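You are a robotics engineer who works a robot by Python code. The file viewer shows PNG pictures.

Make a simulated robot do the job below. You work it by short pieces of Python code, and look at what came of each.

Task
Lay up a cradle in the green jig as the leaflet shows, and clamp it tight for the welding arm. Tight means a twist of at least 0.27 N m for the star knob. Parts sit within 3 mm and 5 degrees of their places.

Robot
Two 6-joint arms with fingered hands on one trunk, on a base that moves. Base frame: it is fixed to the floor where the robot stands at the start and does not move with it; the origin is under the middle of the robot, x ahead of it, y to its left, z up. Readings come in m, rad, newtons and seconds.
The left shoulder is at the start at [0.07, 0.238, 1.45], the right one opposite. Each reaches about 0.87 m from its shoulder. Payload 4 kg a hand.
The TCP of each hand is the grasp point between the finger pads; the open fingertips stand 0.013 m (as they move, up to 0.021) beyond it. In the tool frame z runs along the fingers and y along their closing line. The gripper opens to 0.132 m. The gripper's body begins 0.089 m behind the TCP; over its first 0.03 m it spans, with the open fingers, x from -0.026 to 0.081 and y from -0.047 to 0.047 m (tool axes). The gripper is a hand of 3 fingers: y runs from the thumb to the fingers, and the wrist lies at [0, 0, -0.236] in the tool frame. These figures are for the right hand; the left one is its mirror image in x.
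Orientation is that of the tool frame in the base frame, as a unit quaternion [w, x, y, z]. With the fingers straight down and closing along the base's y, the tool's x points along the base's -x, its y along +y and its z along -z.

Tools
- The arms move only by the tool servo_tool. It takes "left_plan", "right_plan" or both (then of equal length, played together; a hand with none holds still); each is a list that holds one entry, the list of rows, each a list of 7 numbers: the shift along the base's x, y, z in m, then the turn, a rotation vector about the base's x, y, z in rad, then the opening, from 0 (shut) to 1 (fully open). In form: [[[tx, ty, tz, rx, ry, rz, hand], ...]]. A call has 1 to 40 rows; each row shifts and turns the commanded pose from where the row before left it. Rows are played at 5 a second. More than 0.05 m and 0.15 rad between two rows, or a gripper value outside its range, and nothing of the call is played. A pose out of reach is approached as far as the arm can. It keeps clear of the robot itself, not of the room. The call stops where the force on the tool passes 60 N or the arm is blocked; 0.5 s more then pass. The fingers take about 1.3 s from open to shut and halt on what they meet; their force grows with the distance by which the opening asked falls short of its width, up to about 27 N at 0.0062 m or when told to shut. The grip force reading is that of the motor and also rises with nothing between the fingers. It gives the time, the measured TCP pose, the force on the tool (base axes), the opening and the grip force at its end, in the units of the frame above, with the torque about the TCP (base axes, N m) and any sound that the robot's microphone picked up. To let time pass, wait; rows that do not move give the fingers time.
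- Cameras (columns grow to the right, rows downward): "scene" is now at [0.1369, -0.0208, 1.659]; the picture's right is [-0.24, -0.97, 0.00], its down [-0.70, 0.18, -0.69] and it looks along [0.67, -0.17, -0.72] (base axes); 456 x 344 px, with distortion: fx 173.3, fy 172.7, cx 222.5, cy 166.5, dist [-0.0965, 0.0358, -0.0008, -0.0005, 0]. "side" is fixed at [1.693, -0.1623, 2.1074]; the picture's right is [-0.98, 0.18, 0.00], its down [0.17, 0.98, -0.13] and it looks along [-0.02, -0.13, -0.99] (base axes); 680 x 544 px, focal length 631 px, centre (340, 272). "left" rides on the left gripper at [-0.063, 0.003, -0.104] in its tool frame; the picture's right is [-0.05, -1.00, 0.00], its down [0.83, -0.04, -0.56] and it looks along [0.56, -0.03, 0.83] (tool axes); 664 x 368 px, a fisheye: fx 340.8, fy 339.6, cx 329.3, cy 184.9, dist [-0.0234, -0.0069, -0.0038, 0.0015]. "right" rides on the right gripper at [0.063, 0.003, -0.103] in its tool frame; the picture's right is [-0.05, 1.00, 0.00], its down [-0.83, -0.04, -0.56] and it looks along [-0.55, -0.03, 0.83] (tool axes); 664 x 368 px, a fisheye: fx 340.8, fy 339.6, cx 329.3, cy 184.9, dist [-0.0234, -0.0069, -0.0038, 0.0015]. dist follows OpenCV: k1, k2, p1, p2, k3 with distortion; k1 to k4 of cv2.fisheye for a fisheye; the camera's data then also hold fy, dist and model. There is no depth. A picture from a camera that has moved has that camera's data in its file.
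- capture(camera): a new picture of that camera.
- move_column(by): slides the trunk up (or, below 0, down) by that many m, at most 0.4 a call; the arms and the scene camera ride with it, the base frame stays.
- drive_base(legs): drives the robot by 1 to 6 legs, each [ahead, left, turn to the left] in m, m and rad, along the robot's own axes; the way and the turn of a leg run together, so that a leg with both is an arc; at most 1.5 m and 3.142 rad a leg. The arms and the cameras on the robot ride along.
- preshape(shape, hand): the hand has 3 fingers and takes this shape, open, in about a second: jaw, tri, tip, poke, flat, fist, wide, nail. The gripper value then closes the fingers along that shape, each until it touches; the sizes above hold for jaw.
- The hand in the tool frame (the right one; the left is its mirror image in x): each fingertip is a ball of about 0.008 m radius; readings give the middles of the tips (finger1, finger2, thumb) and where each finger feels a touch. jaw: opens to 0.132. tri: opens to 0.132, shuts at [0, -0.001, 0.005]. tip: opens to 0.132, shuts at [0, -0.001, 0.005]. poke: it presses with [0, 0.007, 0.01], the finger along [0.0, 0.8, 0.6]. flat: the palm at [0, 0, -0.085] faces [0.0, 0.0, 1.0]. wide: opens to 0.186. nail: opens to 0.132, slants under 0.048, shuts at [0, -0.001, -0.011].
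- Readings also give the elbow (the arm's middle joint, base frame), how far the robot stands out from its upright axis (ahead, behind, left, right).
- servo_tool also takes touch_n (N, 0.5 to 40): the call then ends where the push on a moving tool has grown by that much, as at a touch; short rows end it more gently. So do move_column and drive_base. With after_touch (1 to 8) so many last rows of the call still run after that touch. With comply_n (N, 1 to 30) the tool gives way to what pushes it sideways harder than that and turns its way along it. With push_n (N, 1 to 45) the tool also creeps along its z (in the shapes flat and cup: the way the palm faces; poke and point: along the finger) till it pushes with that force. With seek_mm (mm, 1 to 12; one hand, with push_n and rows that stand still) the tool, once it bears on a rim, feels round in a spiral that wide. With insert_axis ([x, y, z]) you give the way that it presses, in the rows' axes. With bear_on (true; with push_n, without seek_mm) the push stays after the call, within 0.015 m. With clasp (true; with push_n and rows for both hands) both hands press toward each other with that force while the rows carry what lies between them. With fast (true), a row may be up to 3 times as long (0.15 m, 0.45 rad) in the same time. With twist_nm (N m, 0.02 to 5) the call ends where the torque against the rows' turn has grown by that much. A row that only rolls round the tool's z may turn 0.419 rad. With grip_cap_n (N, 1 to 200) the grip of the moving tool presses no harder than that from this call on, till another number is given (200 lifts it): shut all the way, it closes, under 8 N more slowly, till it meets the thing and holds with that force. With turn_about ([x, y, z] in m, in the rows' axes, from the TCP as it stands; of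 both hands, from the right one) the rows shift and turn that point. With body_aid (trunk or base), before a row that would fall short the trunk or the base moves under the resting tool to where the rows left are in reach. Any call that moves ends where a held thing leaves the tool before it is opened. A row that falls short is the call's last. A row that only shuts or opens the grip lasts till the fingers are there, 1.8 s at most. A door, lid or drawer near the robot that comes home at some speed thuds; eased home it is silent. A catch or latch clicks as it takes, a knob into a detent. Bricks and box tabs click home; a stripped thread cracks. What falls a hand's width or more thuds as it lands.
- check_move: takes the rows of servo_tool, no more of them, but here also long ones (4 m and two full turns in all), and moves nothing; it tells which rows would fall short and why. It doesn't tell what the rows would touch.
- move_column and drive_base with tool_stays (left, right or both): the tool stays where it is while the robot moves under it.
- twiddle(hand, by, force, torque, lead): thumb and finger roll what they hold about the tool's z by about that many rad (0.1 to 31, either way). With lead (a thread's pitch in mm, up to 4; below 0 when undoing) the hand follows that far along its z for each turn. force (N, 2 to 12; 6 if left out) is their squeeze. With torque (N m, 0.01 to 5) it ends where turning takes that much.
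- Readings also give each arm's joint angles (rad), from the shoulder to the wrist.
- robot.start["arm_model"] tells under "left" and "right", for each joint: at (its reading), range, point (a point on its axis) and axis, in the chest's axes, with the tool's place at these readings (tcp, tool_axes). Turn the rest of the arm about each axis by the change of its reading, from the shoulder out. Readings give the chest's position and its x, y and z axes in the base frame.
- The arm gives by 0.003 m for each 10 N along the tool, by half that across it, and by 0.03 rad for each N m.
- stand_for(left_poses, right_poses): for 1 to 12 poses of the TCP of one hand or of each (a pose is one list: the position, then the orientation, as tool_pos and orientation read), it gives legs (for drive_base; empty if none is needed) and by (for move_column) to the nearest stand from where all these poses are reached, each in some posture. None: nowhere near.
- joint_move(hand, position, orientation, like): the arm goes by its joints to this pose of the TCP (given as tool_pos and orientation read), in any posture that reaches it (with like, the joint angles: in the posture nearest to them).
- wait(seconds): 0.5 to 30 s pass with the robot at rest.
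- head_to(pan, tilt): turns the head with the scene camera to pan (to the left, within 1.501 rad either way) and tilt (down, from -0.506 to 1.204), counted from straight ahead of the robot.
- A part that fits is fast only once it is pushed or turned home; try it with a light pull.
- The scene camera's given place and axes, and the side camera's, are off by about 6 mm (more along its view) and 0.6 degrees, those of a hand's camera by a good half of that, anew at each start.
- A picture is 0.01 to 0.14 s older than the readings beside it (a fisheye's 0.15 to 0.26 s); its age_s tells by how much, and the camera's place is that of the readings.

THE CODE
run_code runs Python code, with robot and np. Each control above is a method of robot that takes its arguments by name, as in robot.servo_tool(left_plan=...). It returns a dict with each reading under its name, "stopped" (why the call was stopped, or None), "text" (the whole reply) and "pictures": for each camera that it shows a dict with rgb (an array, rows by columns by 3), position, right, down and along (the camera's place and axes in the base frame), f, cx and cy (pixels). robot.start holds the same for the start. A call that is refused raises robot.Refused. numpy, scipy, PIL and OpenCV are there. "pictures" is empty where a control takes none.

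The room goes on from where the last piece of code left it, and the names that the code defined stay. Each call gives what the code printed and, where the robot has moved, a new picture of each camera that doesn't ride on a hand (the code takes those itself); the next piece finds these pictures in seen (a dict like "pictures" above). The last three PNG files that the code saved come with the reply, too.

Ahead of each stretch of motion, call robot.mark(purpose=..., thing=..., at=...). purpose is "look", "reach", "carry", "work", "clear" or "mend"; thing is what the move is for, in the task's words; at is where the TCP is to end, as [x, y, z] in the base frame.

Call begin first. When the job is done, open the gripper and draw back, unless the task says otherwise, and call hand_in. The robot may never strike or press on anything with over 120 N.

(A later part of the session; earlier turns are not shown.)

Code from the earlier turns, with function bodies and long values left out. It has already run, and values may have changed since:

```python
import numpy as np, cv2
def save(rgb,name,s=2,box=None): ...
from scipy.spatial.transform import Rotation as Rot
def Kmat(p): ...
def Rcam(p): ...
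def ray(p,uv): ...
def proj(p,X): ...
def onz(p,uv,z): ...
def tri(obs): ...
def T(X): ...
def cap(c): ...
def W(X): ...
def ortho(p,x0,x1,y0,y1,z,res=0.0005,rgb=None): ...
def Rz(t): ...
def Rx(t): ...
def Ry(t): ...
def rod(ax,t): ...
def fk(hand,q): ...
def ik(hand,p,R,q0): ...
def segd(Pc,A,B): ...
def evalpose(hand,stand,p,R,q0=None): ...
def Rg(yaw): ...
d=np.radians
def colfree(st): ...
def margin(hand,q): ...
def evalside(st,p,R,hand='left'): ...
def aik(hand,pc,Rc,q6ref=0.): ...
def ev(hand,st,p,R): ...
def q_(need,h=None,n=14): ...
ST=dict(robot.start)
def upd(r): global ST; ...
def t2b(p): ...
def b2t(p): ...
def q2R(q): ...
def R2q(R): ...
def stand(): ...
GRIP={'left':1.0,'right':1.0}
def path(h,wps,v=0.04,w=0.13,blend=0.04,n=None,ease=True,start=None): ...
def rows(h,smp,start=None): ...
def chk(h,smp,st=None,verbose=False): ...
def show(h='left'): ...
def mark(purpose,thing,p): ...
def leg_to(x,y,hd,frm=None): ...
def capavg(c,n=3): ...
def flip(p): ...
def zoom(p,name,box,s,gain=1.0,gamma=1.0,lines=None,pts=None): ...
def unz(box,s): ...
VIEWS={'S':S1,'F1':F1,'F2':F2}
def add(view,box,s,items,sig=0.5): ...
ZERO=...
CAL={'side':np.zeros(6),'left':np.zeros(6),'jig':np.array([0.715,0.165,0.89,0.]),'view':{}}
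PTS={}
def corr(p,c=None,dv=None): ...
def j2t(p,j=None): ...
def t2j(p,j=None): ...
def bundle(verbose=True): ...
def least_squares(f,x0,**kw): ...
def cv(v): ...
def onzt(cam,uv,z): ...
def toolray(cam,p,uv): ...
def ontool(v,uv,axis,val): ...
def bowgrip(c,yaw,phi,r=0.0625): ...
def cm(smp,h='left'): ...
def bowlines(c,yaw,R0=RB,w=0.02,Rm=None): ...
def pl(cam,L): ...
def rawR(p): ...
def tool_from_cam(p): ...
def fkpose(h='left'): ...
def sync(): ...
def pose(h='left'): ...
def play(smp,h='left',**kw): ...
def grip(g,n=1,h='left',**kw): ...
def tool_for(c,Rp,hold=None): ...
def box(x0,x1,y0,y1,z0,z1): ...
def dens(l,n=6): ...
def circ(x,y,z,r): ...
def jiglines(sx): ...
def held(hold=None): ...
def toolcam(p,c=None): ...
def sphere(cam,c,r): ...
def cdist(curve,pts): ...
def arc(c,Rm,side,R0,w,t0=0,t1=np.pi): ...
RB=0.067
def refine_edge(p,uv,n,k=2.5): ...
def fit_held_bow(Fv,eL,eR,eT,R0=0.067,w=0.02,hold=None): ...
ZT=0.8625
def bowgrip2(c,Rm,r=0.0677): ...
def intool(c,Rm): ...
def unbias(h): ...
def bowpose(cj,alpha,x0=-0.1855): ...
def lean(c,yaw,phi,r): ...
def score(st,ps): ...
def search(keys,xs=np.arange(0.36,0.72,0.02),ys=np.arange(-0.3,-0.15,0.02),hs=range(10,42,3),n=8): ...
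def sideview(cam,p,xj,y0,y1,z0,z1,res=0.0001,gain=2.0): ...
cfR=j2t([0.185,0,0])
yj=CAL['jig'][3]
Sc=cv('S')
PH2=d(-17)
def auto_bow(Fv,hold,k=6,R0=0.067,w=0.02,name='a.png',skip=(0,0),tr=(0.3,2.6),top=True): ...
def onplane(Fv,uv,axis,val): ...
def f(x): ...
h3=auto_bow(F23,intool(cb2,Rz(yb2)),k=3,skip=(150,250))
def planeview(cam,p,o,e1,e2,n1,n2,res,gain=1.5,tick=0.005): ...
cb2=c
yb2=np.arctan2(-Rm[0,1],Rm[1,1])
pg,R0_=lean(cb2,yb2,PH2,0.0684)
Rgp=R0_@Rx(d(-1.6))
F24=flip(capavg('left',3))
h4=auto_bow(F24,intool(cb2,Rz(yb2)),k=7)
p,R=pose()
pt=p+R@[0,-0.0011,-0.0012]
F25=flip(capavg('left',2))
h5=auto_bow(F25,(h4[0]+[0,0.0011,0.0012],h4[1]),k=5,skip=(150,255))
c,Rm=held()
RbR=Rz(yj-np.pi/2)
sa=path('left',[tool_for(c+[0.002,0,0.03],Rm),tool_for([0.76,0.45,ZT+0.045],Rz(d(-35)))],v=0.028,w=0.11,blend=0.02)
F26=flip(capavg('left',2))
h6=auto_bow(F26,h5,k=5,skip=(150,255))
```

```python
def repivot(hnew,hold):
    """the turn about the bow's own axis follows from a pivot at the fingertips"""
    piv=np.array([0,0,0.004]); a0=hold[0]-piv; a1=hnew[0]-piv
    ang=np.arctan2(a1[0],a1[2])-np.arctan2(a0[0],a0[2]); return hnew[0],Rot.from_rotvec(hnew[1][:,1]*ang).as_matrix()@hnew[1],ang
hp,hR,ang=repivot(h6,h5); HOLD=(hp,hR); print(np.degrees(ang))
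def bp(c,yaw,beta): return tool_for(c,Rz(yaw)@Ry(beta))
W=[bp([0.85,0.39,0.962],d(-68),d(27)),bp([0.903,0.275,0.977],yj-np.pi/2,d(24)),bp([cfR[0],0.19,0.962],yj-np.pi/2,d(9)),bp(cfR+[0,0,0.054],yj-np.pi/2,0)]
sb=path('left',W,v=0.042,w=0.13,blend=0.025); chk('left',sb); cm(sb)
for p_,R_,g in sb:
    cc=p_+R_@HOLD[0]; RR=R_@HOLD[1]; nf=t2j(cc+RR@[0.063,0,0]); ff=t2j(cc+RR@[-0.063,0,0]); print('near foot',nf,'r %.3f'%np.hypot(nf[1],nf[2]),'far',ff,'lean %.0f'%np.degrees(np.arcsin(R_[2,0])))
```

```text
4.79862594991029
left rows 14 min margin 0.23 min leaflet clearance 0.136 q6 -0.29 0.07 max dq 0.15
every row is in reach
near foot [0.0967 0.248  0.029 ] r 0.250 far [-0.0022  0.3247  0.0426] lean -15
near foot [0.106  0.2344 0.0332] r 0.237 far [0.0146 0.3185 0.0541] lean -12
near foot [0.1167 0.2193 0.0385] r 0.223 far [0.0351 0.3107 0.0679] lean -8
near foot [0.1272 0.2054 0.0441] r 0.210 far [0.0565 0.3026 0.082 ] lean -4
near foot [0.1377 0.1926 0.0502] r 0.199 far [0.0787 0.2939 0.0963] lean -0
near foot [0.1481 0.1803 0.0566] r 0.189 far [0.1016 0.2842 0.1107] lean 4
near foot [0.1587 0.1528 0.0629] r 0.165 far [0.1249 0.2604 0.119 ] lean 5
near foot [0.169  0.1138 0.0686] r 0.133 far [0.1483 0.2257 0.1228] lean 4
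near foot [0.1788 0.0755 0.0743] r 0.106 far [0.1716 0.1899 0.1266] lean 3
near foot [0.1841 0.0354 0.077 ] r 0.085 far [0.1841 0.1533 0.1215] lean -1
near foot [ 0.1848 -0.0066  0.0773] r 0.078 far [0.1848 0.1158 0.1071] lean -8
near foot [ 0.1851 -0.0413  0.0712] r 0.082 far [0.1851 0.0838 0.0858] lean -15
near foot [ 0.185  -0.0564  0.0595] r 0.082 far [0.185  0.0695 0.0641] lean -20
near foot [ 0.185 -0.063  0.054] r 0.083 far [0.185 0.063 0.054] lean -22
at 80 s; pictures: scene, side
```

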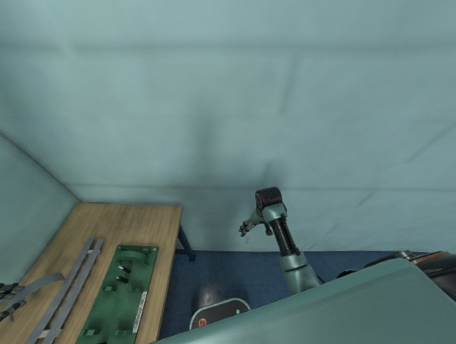

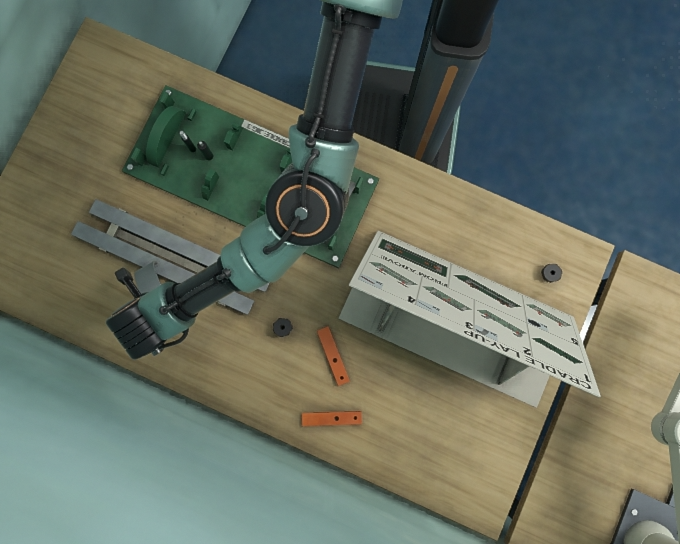

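```python
play(sb,grip_cap_n=22); print(ST['left_fingertips'])
F27=flip(capavg('left',2)); h7=auto_bow(F27,h6,k=8,skip=(150,255)); hp,hR,ang=repivot((h7[0],h7[1]),h5)
print('turn so far',np.degrees(ang))
S27=capavg('side',2); HOLD=(hp,hR); c,Rm=held(); print(t2j(c),Rm)
zoom(F27,'b.png',(0,0,664,368),2.4,1.3,0.85,lines=pl(corr(F27),jiglines(1)+bowlines(c,0,RB,Rm=Rm)))
zoom(S27,'c.png',(110,70,220,200),8,1.2,0.9,lines=pl(Sc,bowlines(c,0,RB,Rm=Rm)))
```

```text
t 83.1 stop: None | p [0.9042 0.1812 0.9929] rpy [  2.15 -21.86 -90.18] F [ 0.3605  0.0042 -1.9   ] T [ 0.0274  0.0308 -0.02  ] gap 0.0358 grip 22.0 zc 1.4895
   err to aim mm [-0.5 -1.  -0.2] deg [-0.15 -0.23  0.01] | reading-cam [-0.5 -0.   0.7]
    ['left_touch: [[-0.0121, 0.0202, 0.0051], [0.0108, 0.0199, 0.0049], [-0.0001, -0.0196, 0.0041]]']
[[-0.0122, 0.026, 0.0045], [0.0116, 0.0252, 0.0051], [0.0006, -0.0253, 0.0035]]
centre in tool [ 0.0072 -0.0025  0.0679] axis [0.008  0.9994 0.0326] surface z 0.0013 rms 0.58
turn so far 6.530440453315021
[0.1844 0.0007 0.0533] [[ 0.0063  1.     -0.0014]
 [-0.9996  0.0062 -0.0275]
 [-0.0275  0.0016  0.9996]]
at 83 s; pictures: scene, side, a.png, b.png, c.png
```

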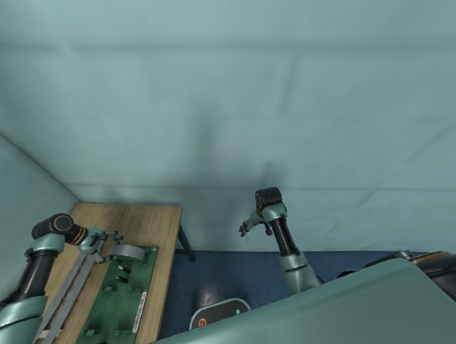

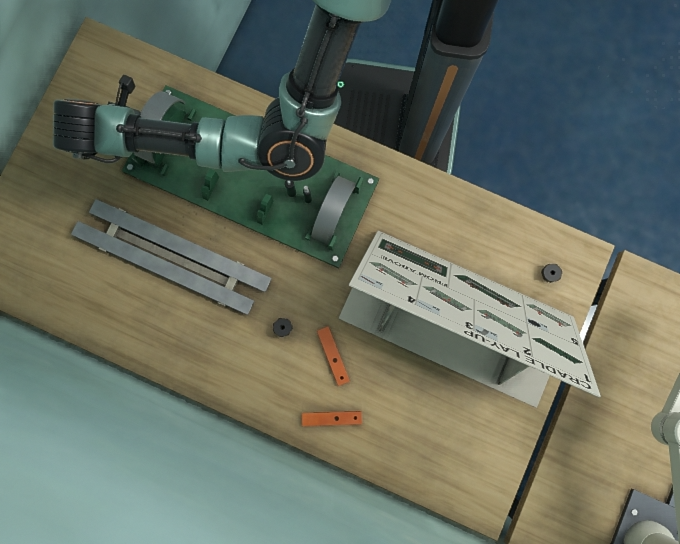

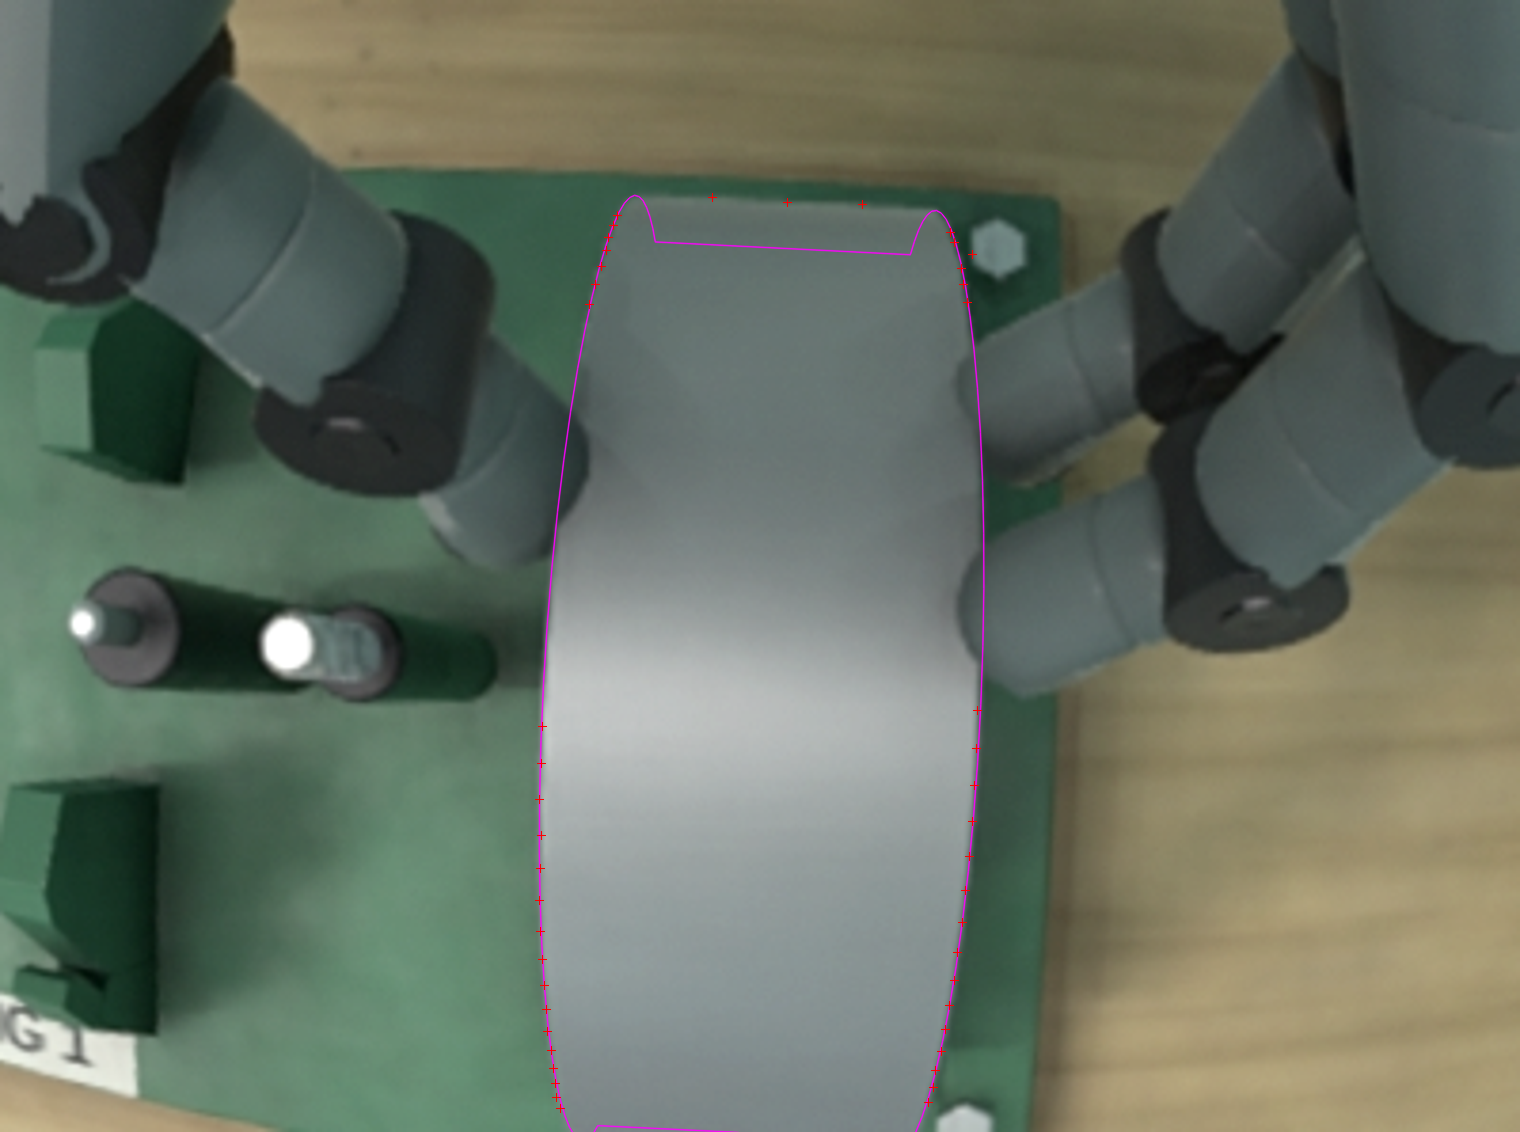

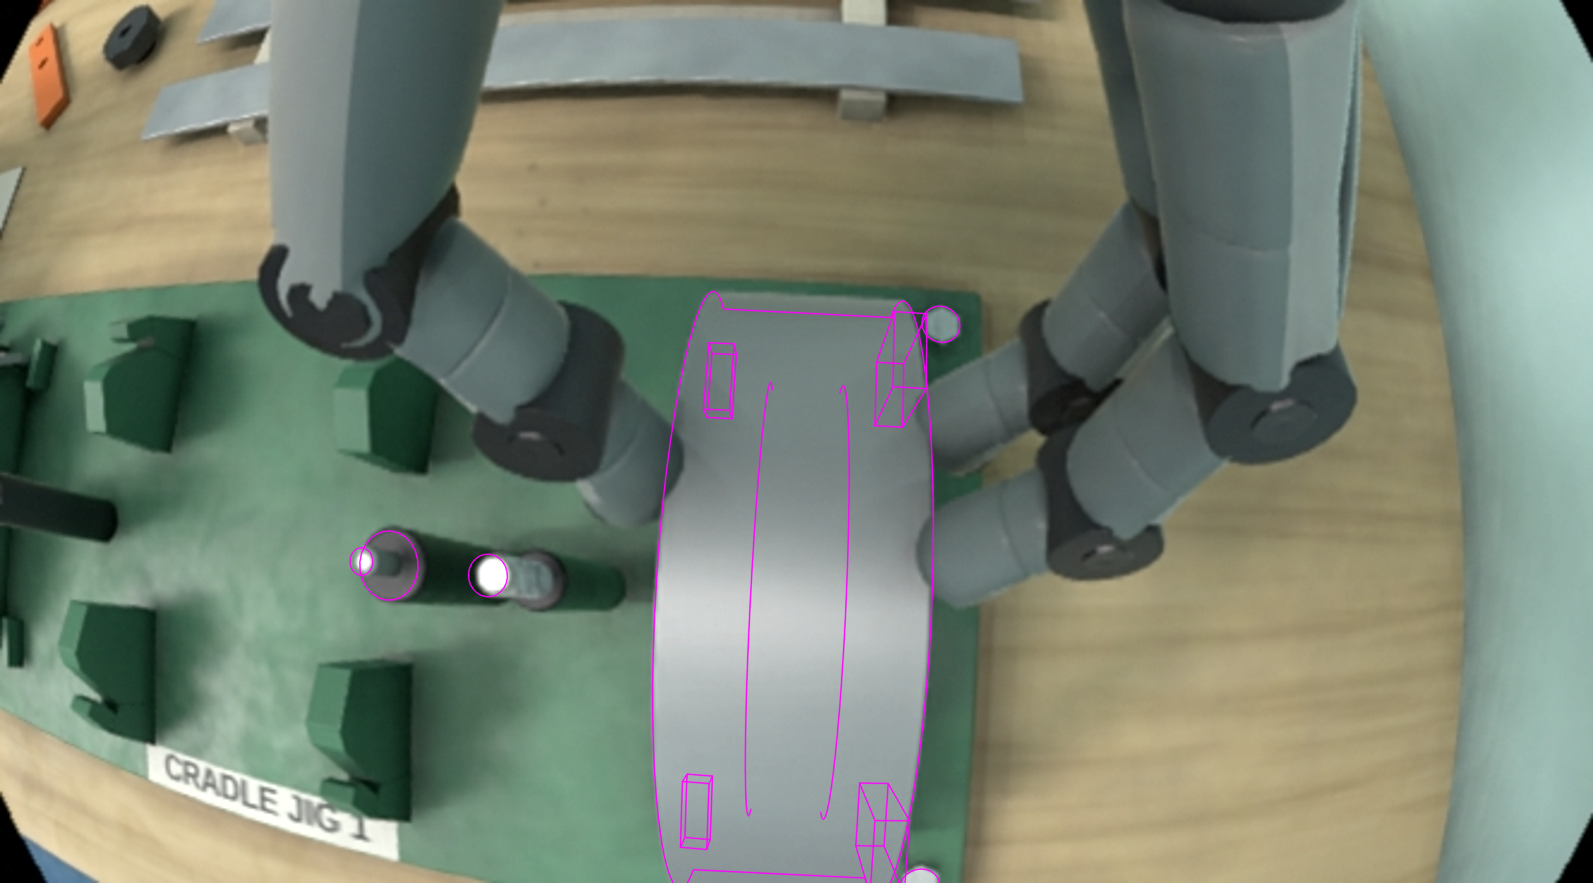

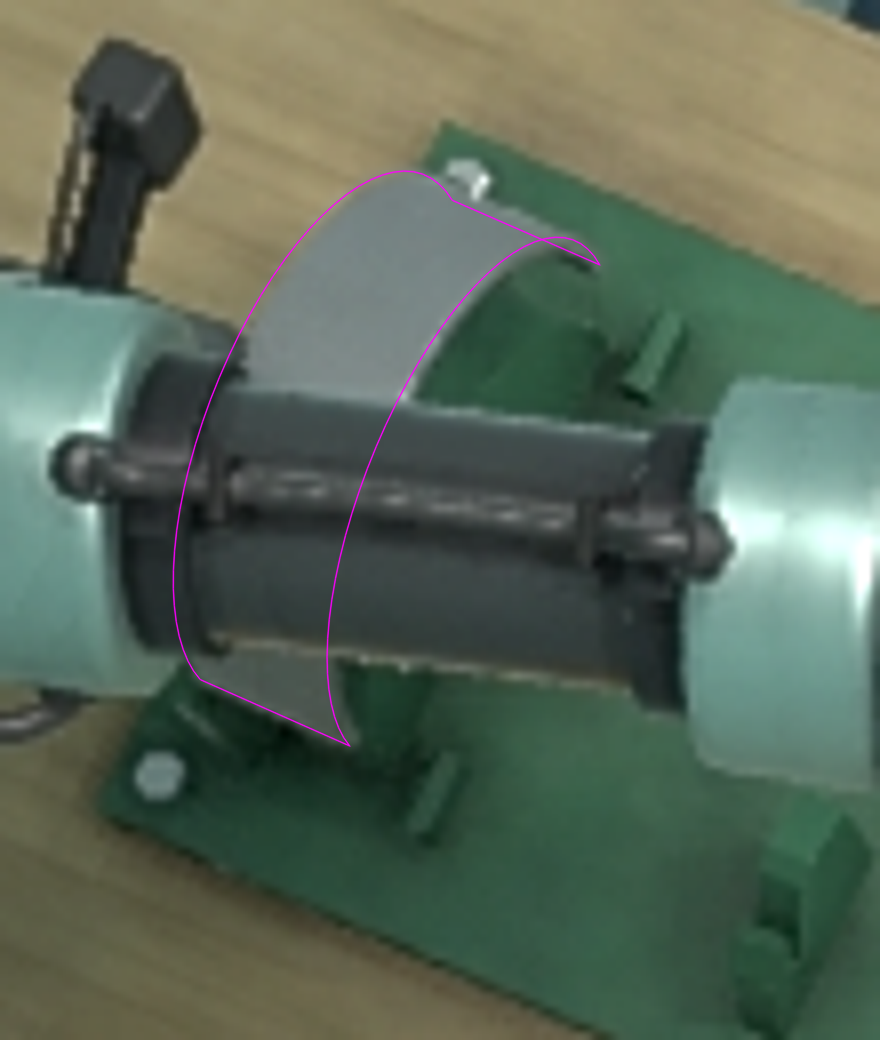

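```python
Rl=RbR@Ry(d(-1.0))
pA,RA=tool_for(j2t([0.1857,0.0,0.03]),Rl); pB,RBb=tool_for(j2t([0.1857,0.0,-0.002]),Rl)
sc_=path('left',[(pA,RA),(pB,RBb)],v=0.005,ease=False,blend=0.002); print(len(sc_))
play(sc_,touch_n=6); print(ST['left_fingertips'])
F28=flip(capavg('left',2)); h8=auto_bow(F28,h7,k=8,skip=(150,255)); c,Rm=held(h8); print(t2j(c),Rm[:,1])
zoom(F28,'b.png',(0,0,664,368),2.4,1.3,0.85,lines=pl(corr(F28),jiglines(1)+bowlines(cfR,0,RB,Rm=RbR)))
```

```text
12
t 85.9 stop: None | p [0.9059 0.1835 0.9381] rpy [  1.96 -23.92 -90.24] F [ 1.3857  0.0994 -1.2   ] T [ 0.0895 -0.06    0.04  ] gap 0.0353 grip 21.6 zc 1.4896
   err to aim mm [0.2 0.1 1.3] deg [ 0.52  0.1  -0.19] | reading-cam [-3.3 -0.3  0.8]
    ['left_touch: [[-0.0121, 0.0204, 0.0044], [0.0106, 0.0205, 0.0054], [0.0005, -0.0192, 0.0042]]']
[[-0.0122, 0.026, 0.0045], [0.0122, 0.0248, 0.0048], [0.0006, -0.0253, 0.0035]]
centre in tool [ 0.0077 -0.0017  0.068 ] axis [0.0035 0.9998 0.0194] surface z 0.0014 rms 0.33
[ 0.1866  0.0012 -0.0011] [0.9999 0.005  0.0121]
at 86 s; pictures: scene, side, a.png, b.png
```

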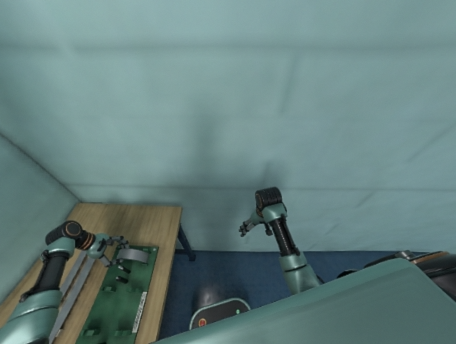

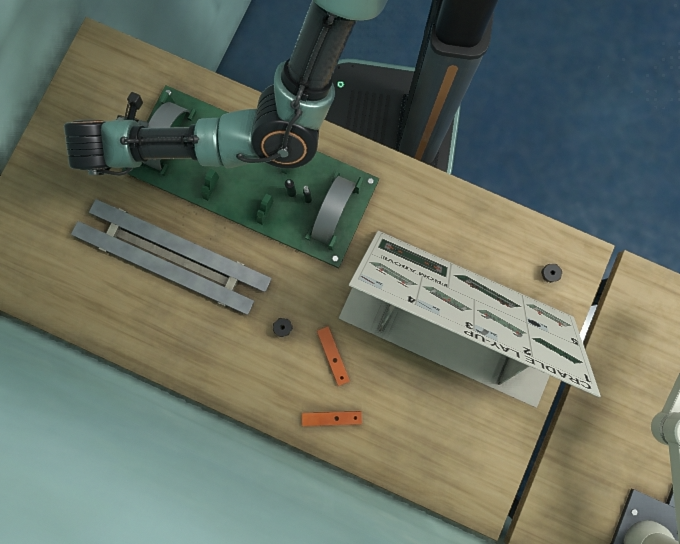

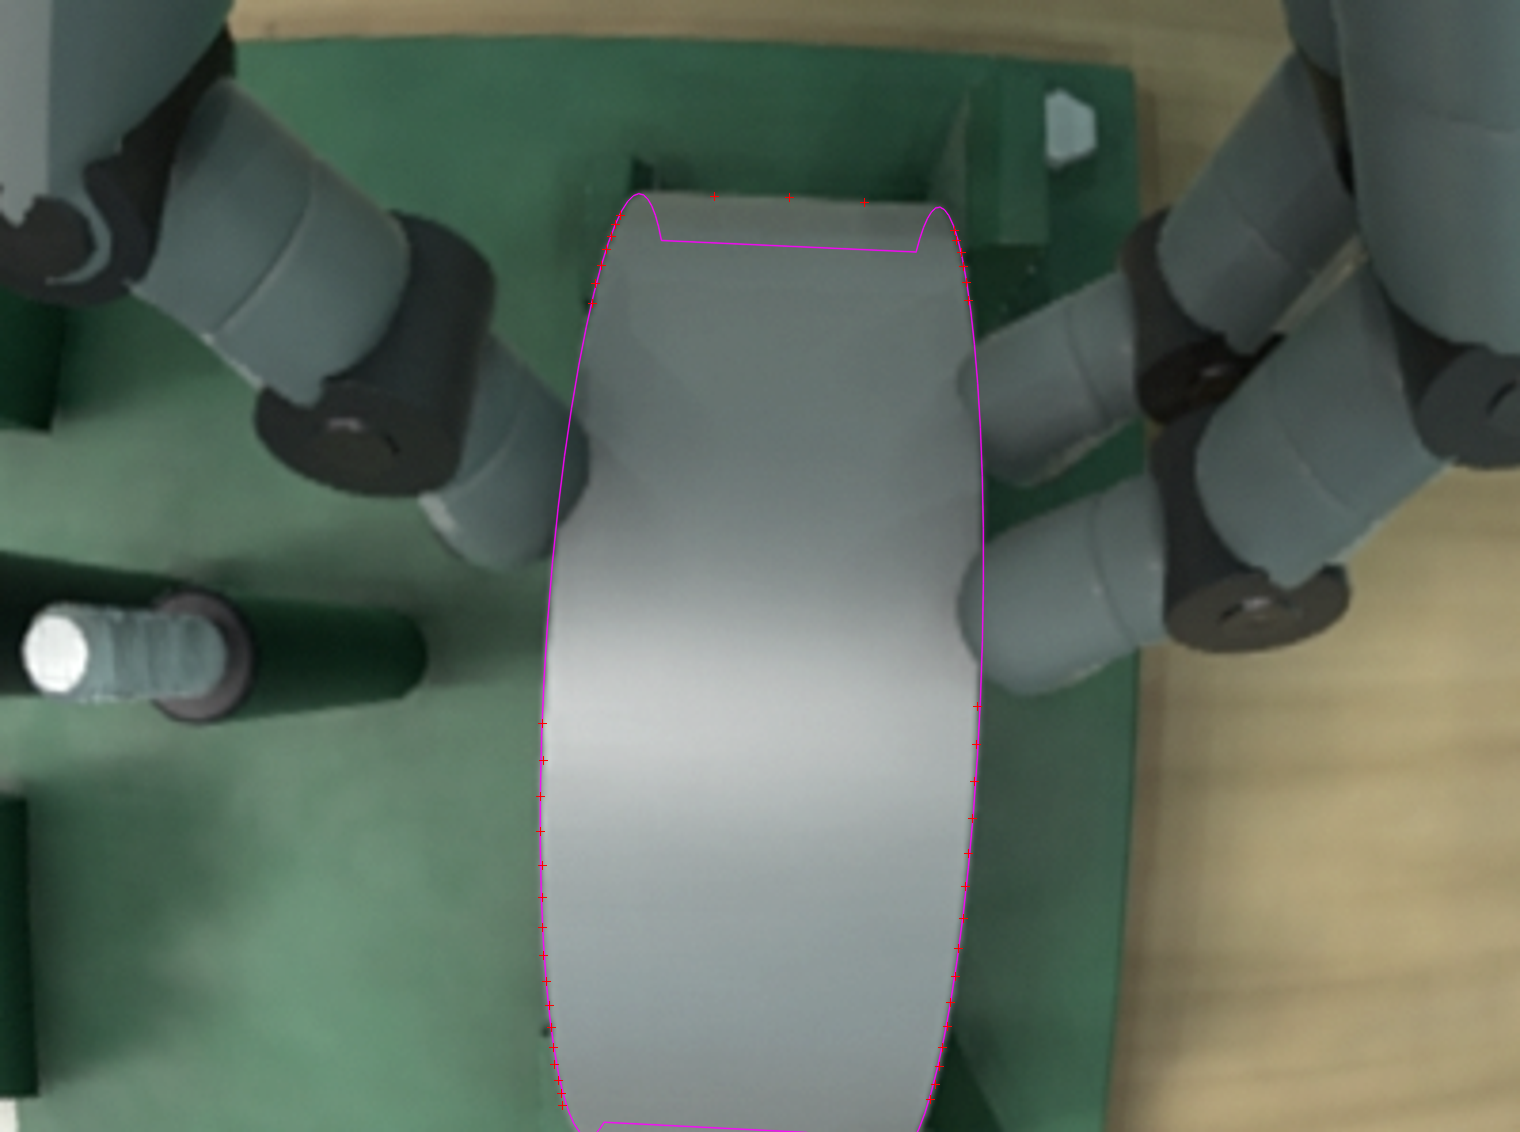

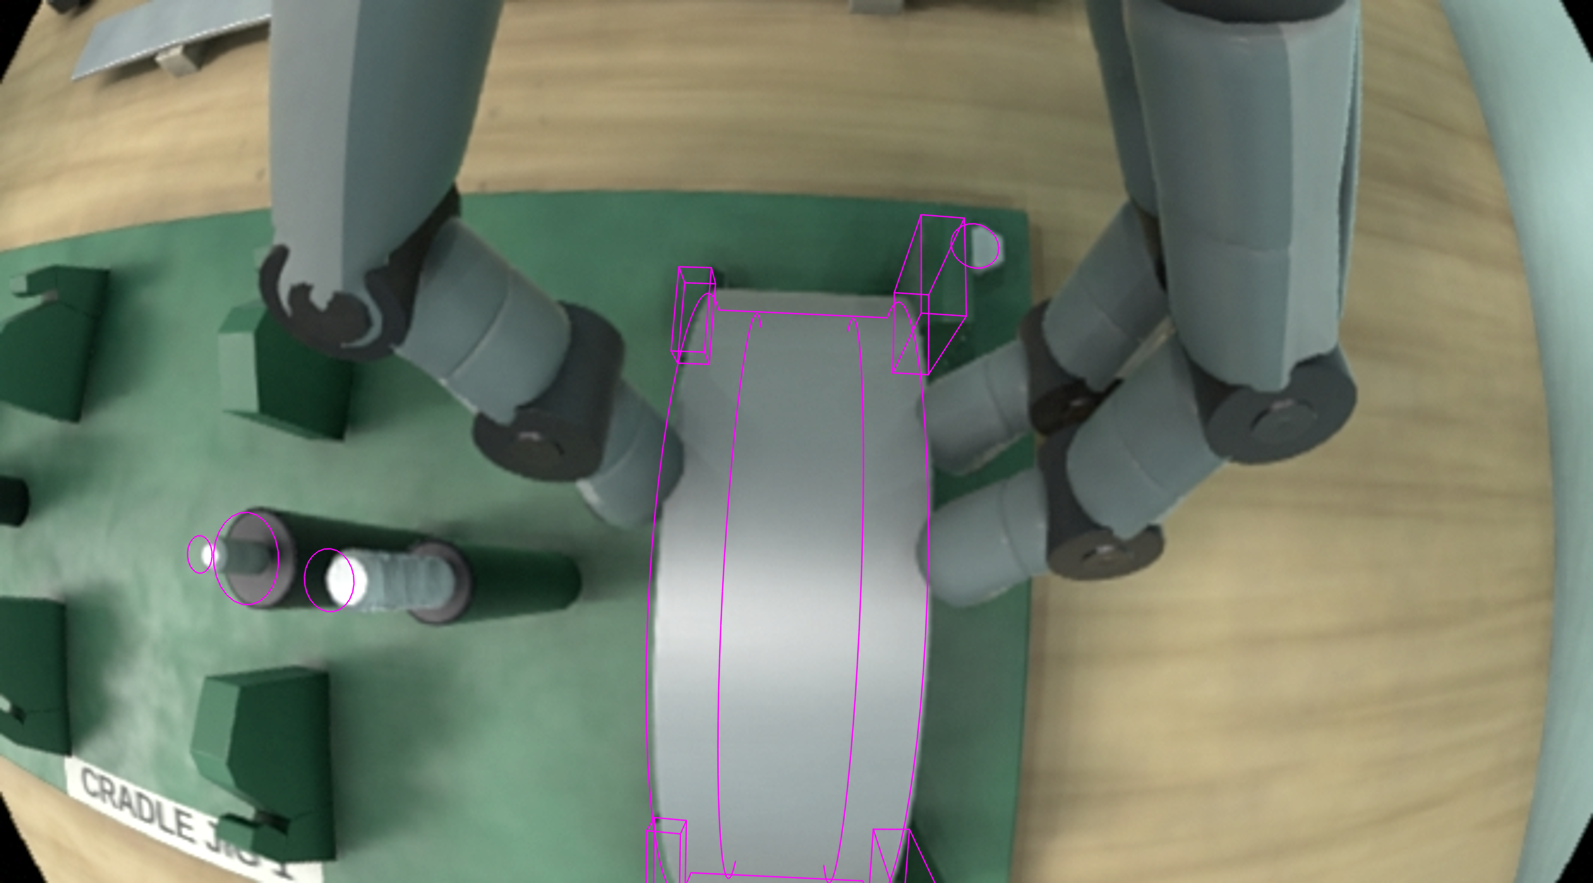

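```python
p,R=pose()
mark('clear','second bow',p-0.04*R[:,2])
s8=[(p+[0.0005,0,0],R,0.30),(p+[0.001,0,0],R,0.36),(p+[0.001,0,0]-0.002*R[:,2],R,0.37)]
GRIP['left']=0.37
s8+=path('left',[(p-0.04*R[:,2]+[0.002,0,0],R,0.37),((0.87,0.24,1.0),Rg(d(-65))@Ry(d(-12)),0.35)],start=s8[-1][:2],v=0.022,w=0.12,blend=0.02)
chk('left',s8); play(s8)
F29=flip(capavg('left',3)); S29=capavg('side',3)
zoom(F29,'a.png',(0,0,664,368),2.4,1.2,0.9,lines=pl(corr(F29),bowlines(cfR,0,RB,Rm=RbR)))
for n in('A_fl','A_fr','A_rl','A_rr','B_fl','B_fr','B_rl','B_rr'): print(n,PTS[n])
cA=np.mean([PTS[n] for n in('A_fl','A_fr','A_rl','A_rr')],0); dA=PTS['A_fr']+PTS['A_rr']-PTS['A_fl']-PTS['A_rl']; yA=np.arctan2(dA[1],dA[0]); print(cA,yA)
mark('reach','front bar',cA+[0,0,0.002])
s9=path('left',[(cA+[0.01,-0.015,0.075],Rg(d(-8)),0.30),(cA+[0,0,0.03],Rg(yA)@Rx(d(-2.0)),0.30)],v=0.03,blend=0.025); chk('left',s9); play(s9)
F30=flip(capavg('left',3)); S30=capavg('side',2)
def barlines(c,Rm,L=0.193,w=0.015,t=0.004):
    return [dens(l,12)@Rm.T+c for l in box(-L,L,-w,w,-t,0)]
zoom(F30,'b.png',(0,0,664,368),2.4,1.1,0.95,lines=pl(corr(F30),barlines(cA,Rz(yA))[1:2]))
```

```text
left rows 11 min margin 0.35 min leaflet clearance 0.124 q6 -0.44 0.18 max dq 0.13
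t 89.4 stop: None | p [0.8703 0.2397 0.9991] rpy [  0.11 -12.04 -65.09] F [-0.1171  0.5256  0.    ] T [-0.0109 -0.0195 -0.01  ] gap 0.0467 grip 0.0 zc 1.4896
   err to aim mm [ 0.3 -0.3 -0.9] deg [ 0.01 -0.11 -0.07] | reading-cam [-2.  -0.6  1.1]
A_fl [0.59   0.3334 0.8789]
A_fr [0.9749 0.3358 0.8801]
A_rl [0.5902 0.3615 0.8807]
A_rr [0.975  0.3646 0.8803]
B_fl [0.6024 0.3866 0.8811]
B_fr [0.9861 0.3903 0.8801]
B_rl [0.6022 0.4156 0.8807]
B_rr [0.9858 0.4177 0.8811]
[0.7825 0.3488 0.88  ] 0.00726736517631773
left rows 12 min margin 0.48 min leaflet clearance 0.112 q6 0.23 1.13 max dq 0.11
t 92.1 stop: None | p [0.7813 0.3484 0.9114] rpy [2.02 0.06 0.47] F [-0.743  -0.5079 -0.3   ] T [-0.0195  0.0109 -0.02  ] gap 0.0387 grip 0.2 zc 1.4896
   err to aim mm [-1.2 -0.4  1.4] deg [0.01 0.06 0.06] | reading-cam [-0.6 -0.2 -0.2]
at 92 s; pictures: scene, side, a.png, b.png
```

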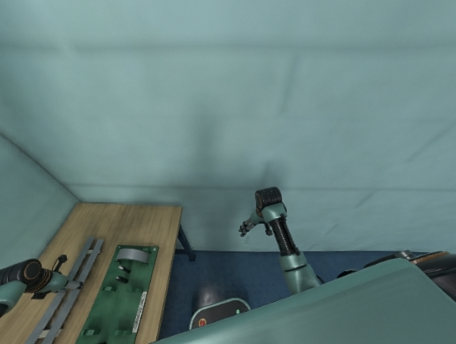

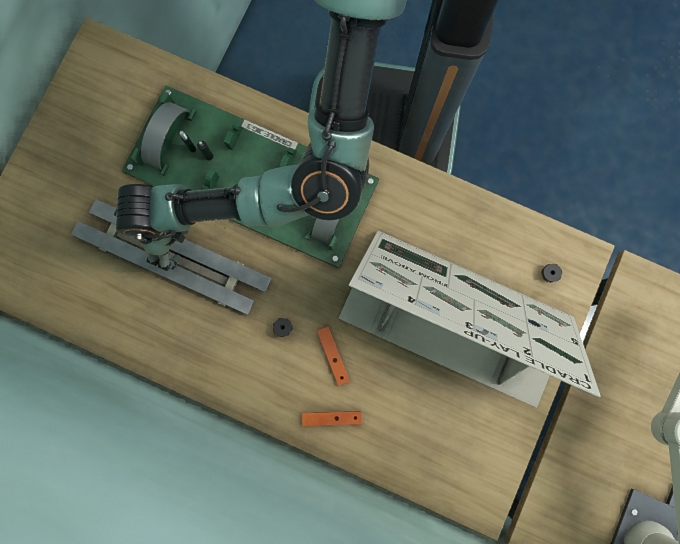

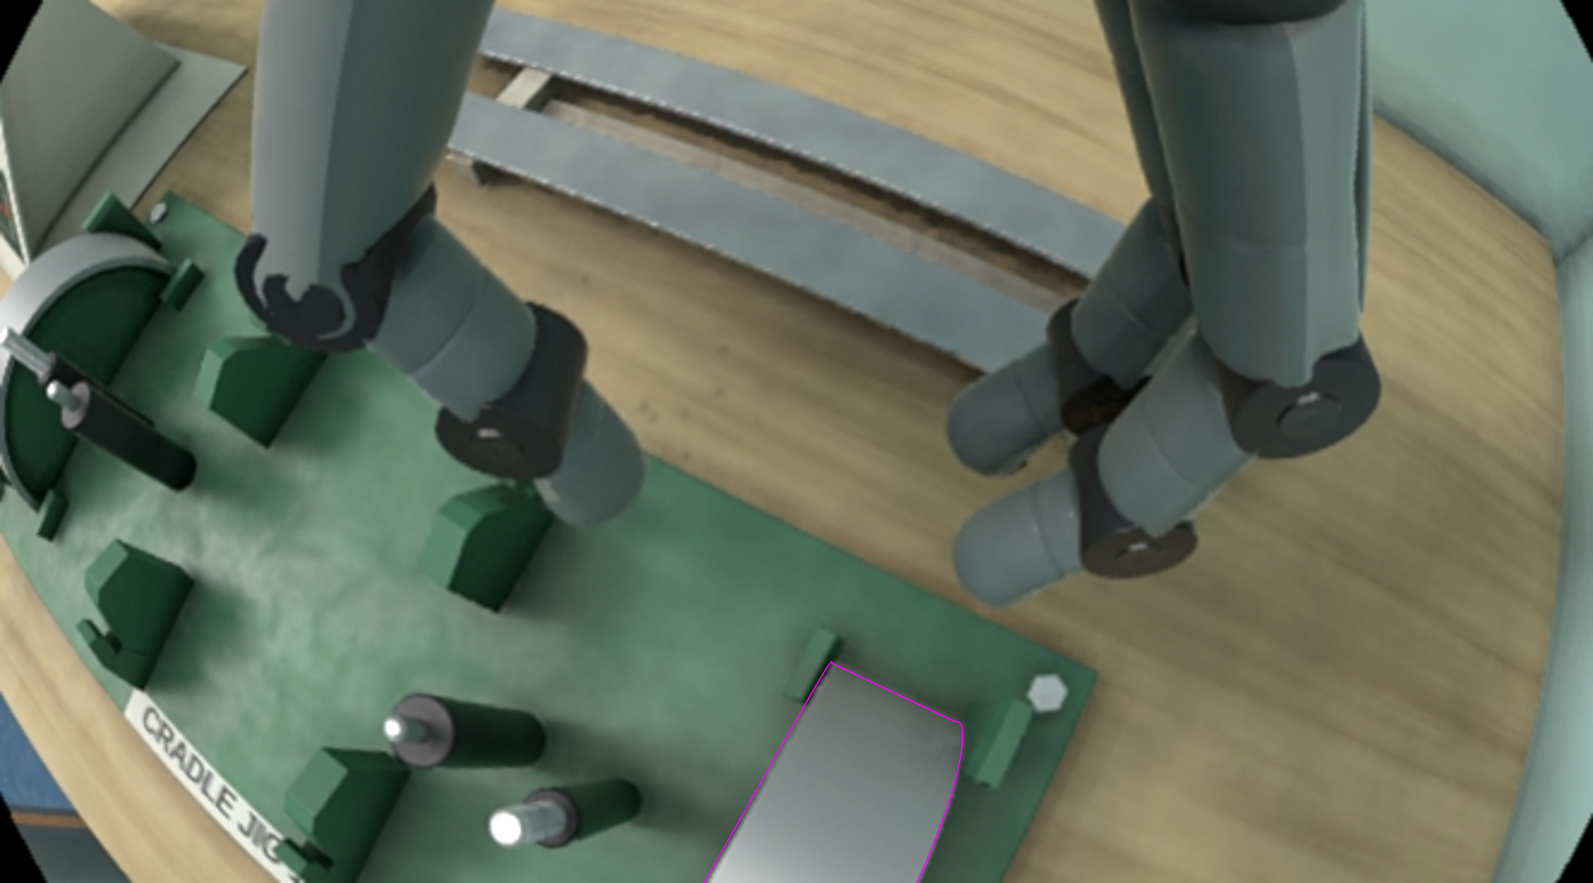

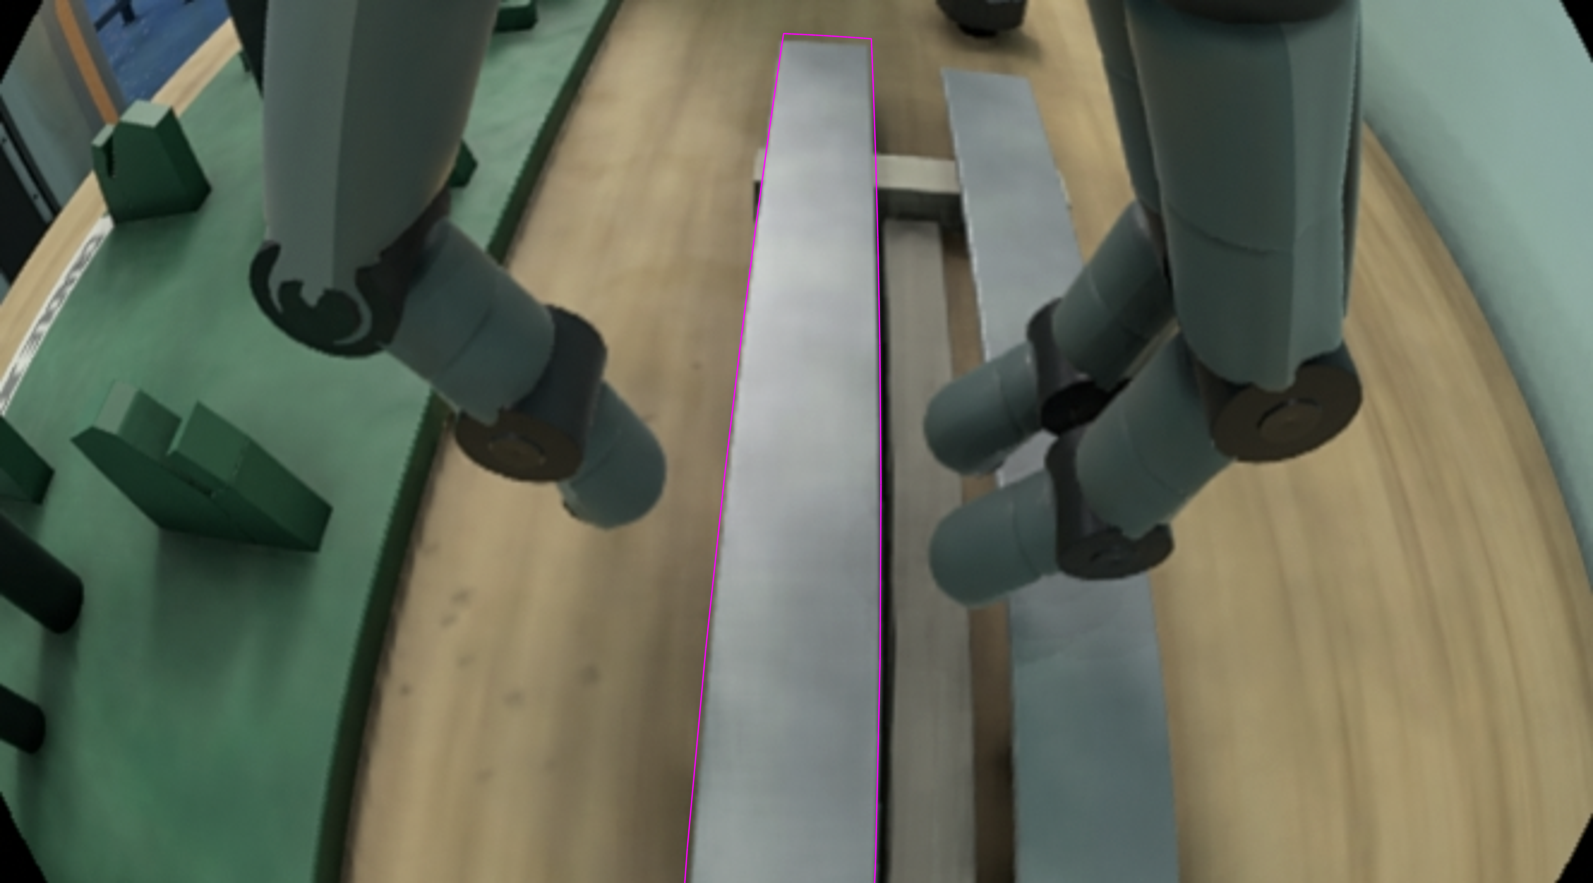

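```python
VIEWS['F27']=F27;VIEWS['F29']=F29;VIEWS['F30']=F30; ZERO.update({'rei':[2],'reo':[2]})
add('F29',(0,0),2.4,[('corner',1,1,1099,674),('bolt',1,1,1047,692),('stud',1,0,506,828),('pin',1,0,393,727),('sh',1,0,413,731),('rbo',1,1,497,611),('rbi',-1,1,267,447),('rbi',-1,-1,194,581),('pin',-1,0,54,390),('bolt',-1,1,158,212),('corner',-1,1,170,192),('stand_r',249,68),('rei',-1,-1,146,688)],0.7)
add('F27',(0,0),2.4,[('corner',1,1,980,294),('bolt',1,1,941,325),('stud',1,0,492,576),('pin',1,0,362,561),('sh',1,0,392,564),('rbo',1,1,427,473),('rbo',1,-1,411,664),('rbi',-1,1,168,451),('rbi',-1,-1,155,608),('A_fr',1022,102),('A_rr',1018,40),('A_fl',142,138),('A_rl',161,88),('k2',125,32),('rei',-1,1,195,319),('rei',-1,-1,155,742),('reo',1,-1,410,820)],0.7)
add('F30',(0,0),2.4,[('A_fl',781,41),('A_rl',870,44),('B_fl',943,70),('B_rl',1028,77),('rbi',-1,-1,211,189),('rei',-1,-1,115,223),('rbo',1,1,162,528),('reo',1,1,318,551),('rei',1,1,332,510),('rei',-1,1,477,165)],0.7)
add('F17',(0,0),2.4,[('rei',-1,-1,358,666),('reo',1,-1,627,869)],0.7)
bundle()
cfL=j2t([-0.185,0,0]); cfR=j2t([0.185,0,0]); yj=CAL['jig'][3]; Sc=cv('S')
for n in('stud','pin','sh','rei','reo','A_fl','A_fr','A_rl','A_rr','B_fl','B_fr','B_rl','B_rr','k2','k1','s1_h','s1_p','s2_h','s2_p'): print(n,PTS[n])
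print({k:v[:3].round(4).tolist() for k,v in CAL['view'].items()})
def bar_edges(Fv,cam,c,Rm,w,xs,k=3,f=lambda X:t2b(X)):
    E=[]
    for sd in(-1,1):
        X=np.array([c+Rm@[x,sd*w,0] for x in xs]); uv=proj(cam,f(X)); uv2=proj(cam,f(X+0.002*Rm[:,0])); e=[]
        for q,q2 in zip(uv,uv2):
            if 4<q[1]<362 and 20<q[0]<644: t_=q2-q; e.append(refine_edge(Fv,q,(-t_[1],t_[0]),k))
        E.append(np.array(e))
    return E
cam=cv('F30'); E=bar_edges(F30,cam,cA,Rz(yA),0.0145,np.arange(-0.17,0.07,0.008))
for z in(0.878,0.879,0.880):
    Y=[onzt(cam,e,z) for e in E]; ft=[np.polyfit(y[:,0]-0.78,y[:,1],1) for y in Y]; print(z,'w',ft[1][1]-ft[0][1],'y',(ft[0][1]+ft[1][1])/2,'slopes',ft[0][0],ft[1][0])
zoom(F30,'a.png',(260,0,460,368),4,1.0,1.0,pts=np.concatenate(E))
```

```text
S rms 0.29 []
F1 rms 0.43 []
F2 rms 0.39 []
F3 rms 0.37 [('s2_n1', None, None, [-1.4, 0.1])]
F4 rms 0.09 []
F9 rms 0.38 []
F16 rms 0.36 []
F17 rms 0.51 []
F27 rms 0.44 []
F29 rms 0.78 [('sh', 1, 0, [2.4, -0.4]), ('rei', -1, -1, [-1.9, 1.0])]
F30 rms 2.41 [('A_fl', None, None, [1.6, 0.1]), ('rbi', -1, -1, [-4.3, 5.8]), ('rei', -1, -1, [0.7, -3.3]), ('rbo', 1, 1, [-0.1, -1.9]), ('rei', -1, 1, [-2.5, 6.1])]
side [-0.0037 -0.0006 -0.0062 -0.0014 -0.0001  0.0077] 
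left [-0.      0.0002  0.0005  0.0019 -0.001   0.0049] +- [0.0004 0.0004 0.0006 0.0009 0.0014 0.0011] 
jig [0.7204 0.161  0.8725 0.0069] +- [0.0004 0.0004 0.0007 0.0011]
stud [0.128  0.     0.0938]
pin [ 0.0918 -0.      0.0806]
sh [ 0.0919 -0.      0.0678]
rei [ 0.056   0.0838 -0.    ]
reo [ 0.0657  0.0836 -0.    ]
A_fl [0.5904 0.3329 0.8787]
A_fr [0.9759 0.3365 0.8788]
A_rl [0.5903 0.3619 0.8797]
A_rr [0.9763 0.3656 0.8791]
B_fl [0.6026 0.3868 0.8795]
B_fr [0.9876 0.3914 0.8785]
B_rl [0.6024 0.4157 0.8799]
B_rr [0.9873 0.4188 0.8794]
k2 [0.5303 0.4099 0.8846]
k1 [0.0979 0.0947 0.8852]
s1_h [0.4119 0.4253 0.8713]
s1_p [0.3859 0.4501 0.8713]
s2_h [0.3629 0.5243 0.8711]
s2_p [0.3306 0.5082 0.8713]
{'F1': [0.0001, -0.0, -0.0], 'F2': [0.0004, 0.0002, -0.0], 'F3': [0.0005, -0.0004, -0.0008], 'F4': [-0.0002, 0.0002, 0.0002], 'F9': [-0.0007, 0.0006, -0.0006], 'F16': [-0.0004, 0.0001, -0.0001], 'F17': [0.0015, -0.001, -0.0001], 'F27': [0.0002, -0.0001, 0.0], 'F29': [-0.0004, 0.0005, 0.0004], 'F30': [-0.0004, -0.0002, 0.0014]}
0.878 w 0.029915586283431828 y 0.34896441612908863 slopes 0.011544382345982436 0.013384137431088204
0.879 w 0.029697787214335247 y 0.3489547019314029 slopes 0.011544382345983564 0.0133841374310879
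0.88 w 0.029479988145238945 y 0.34894498773371696 slopes 0.011544382345982965 0.013384137431090347
at 92 s; pictures: a.png
```

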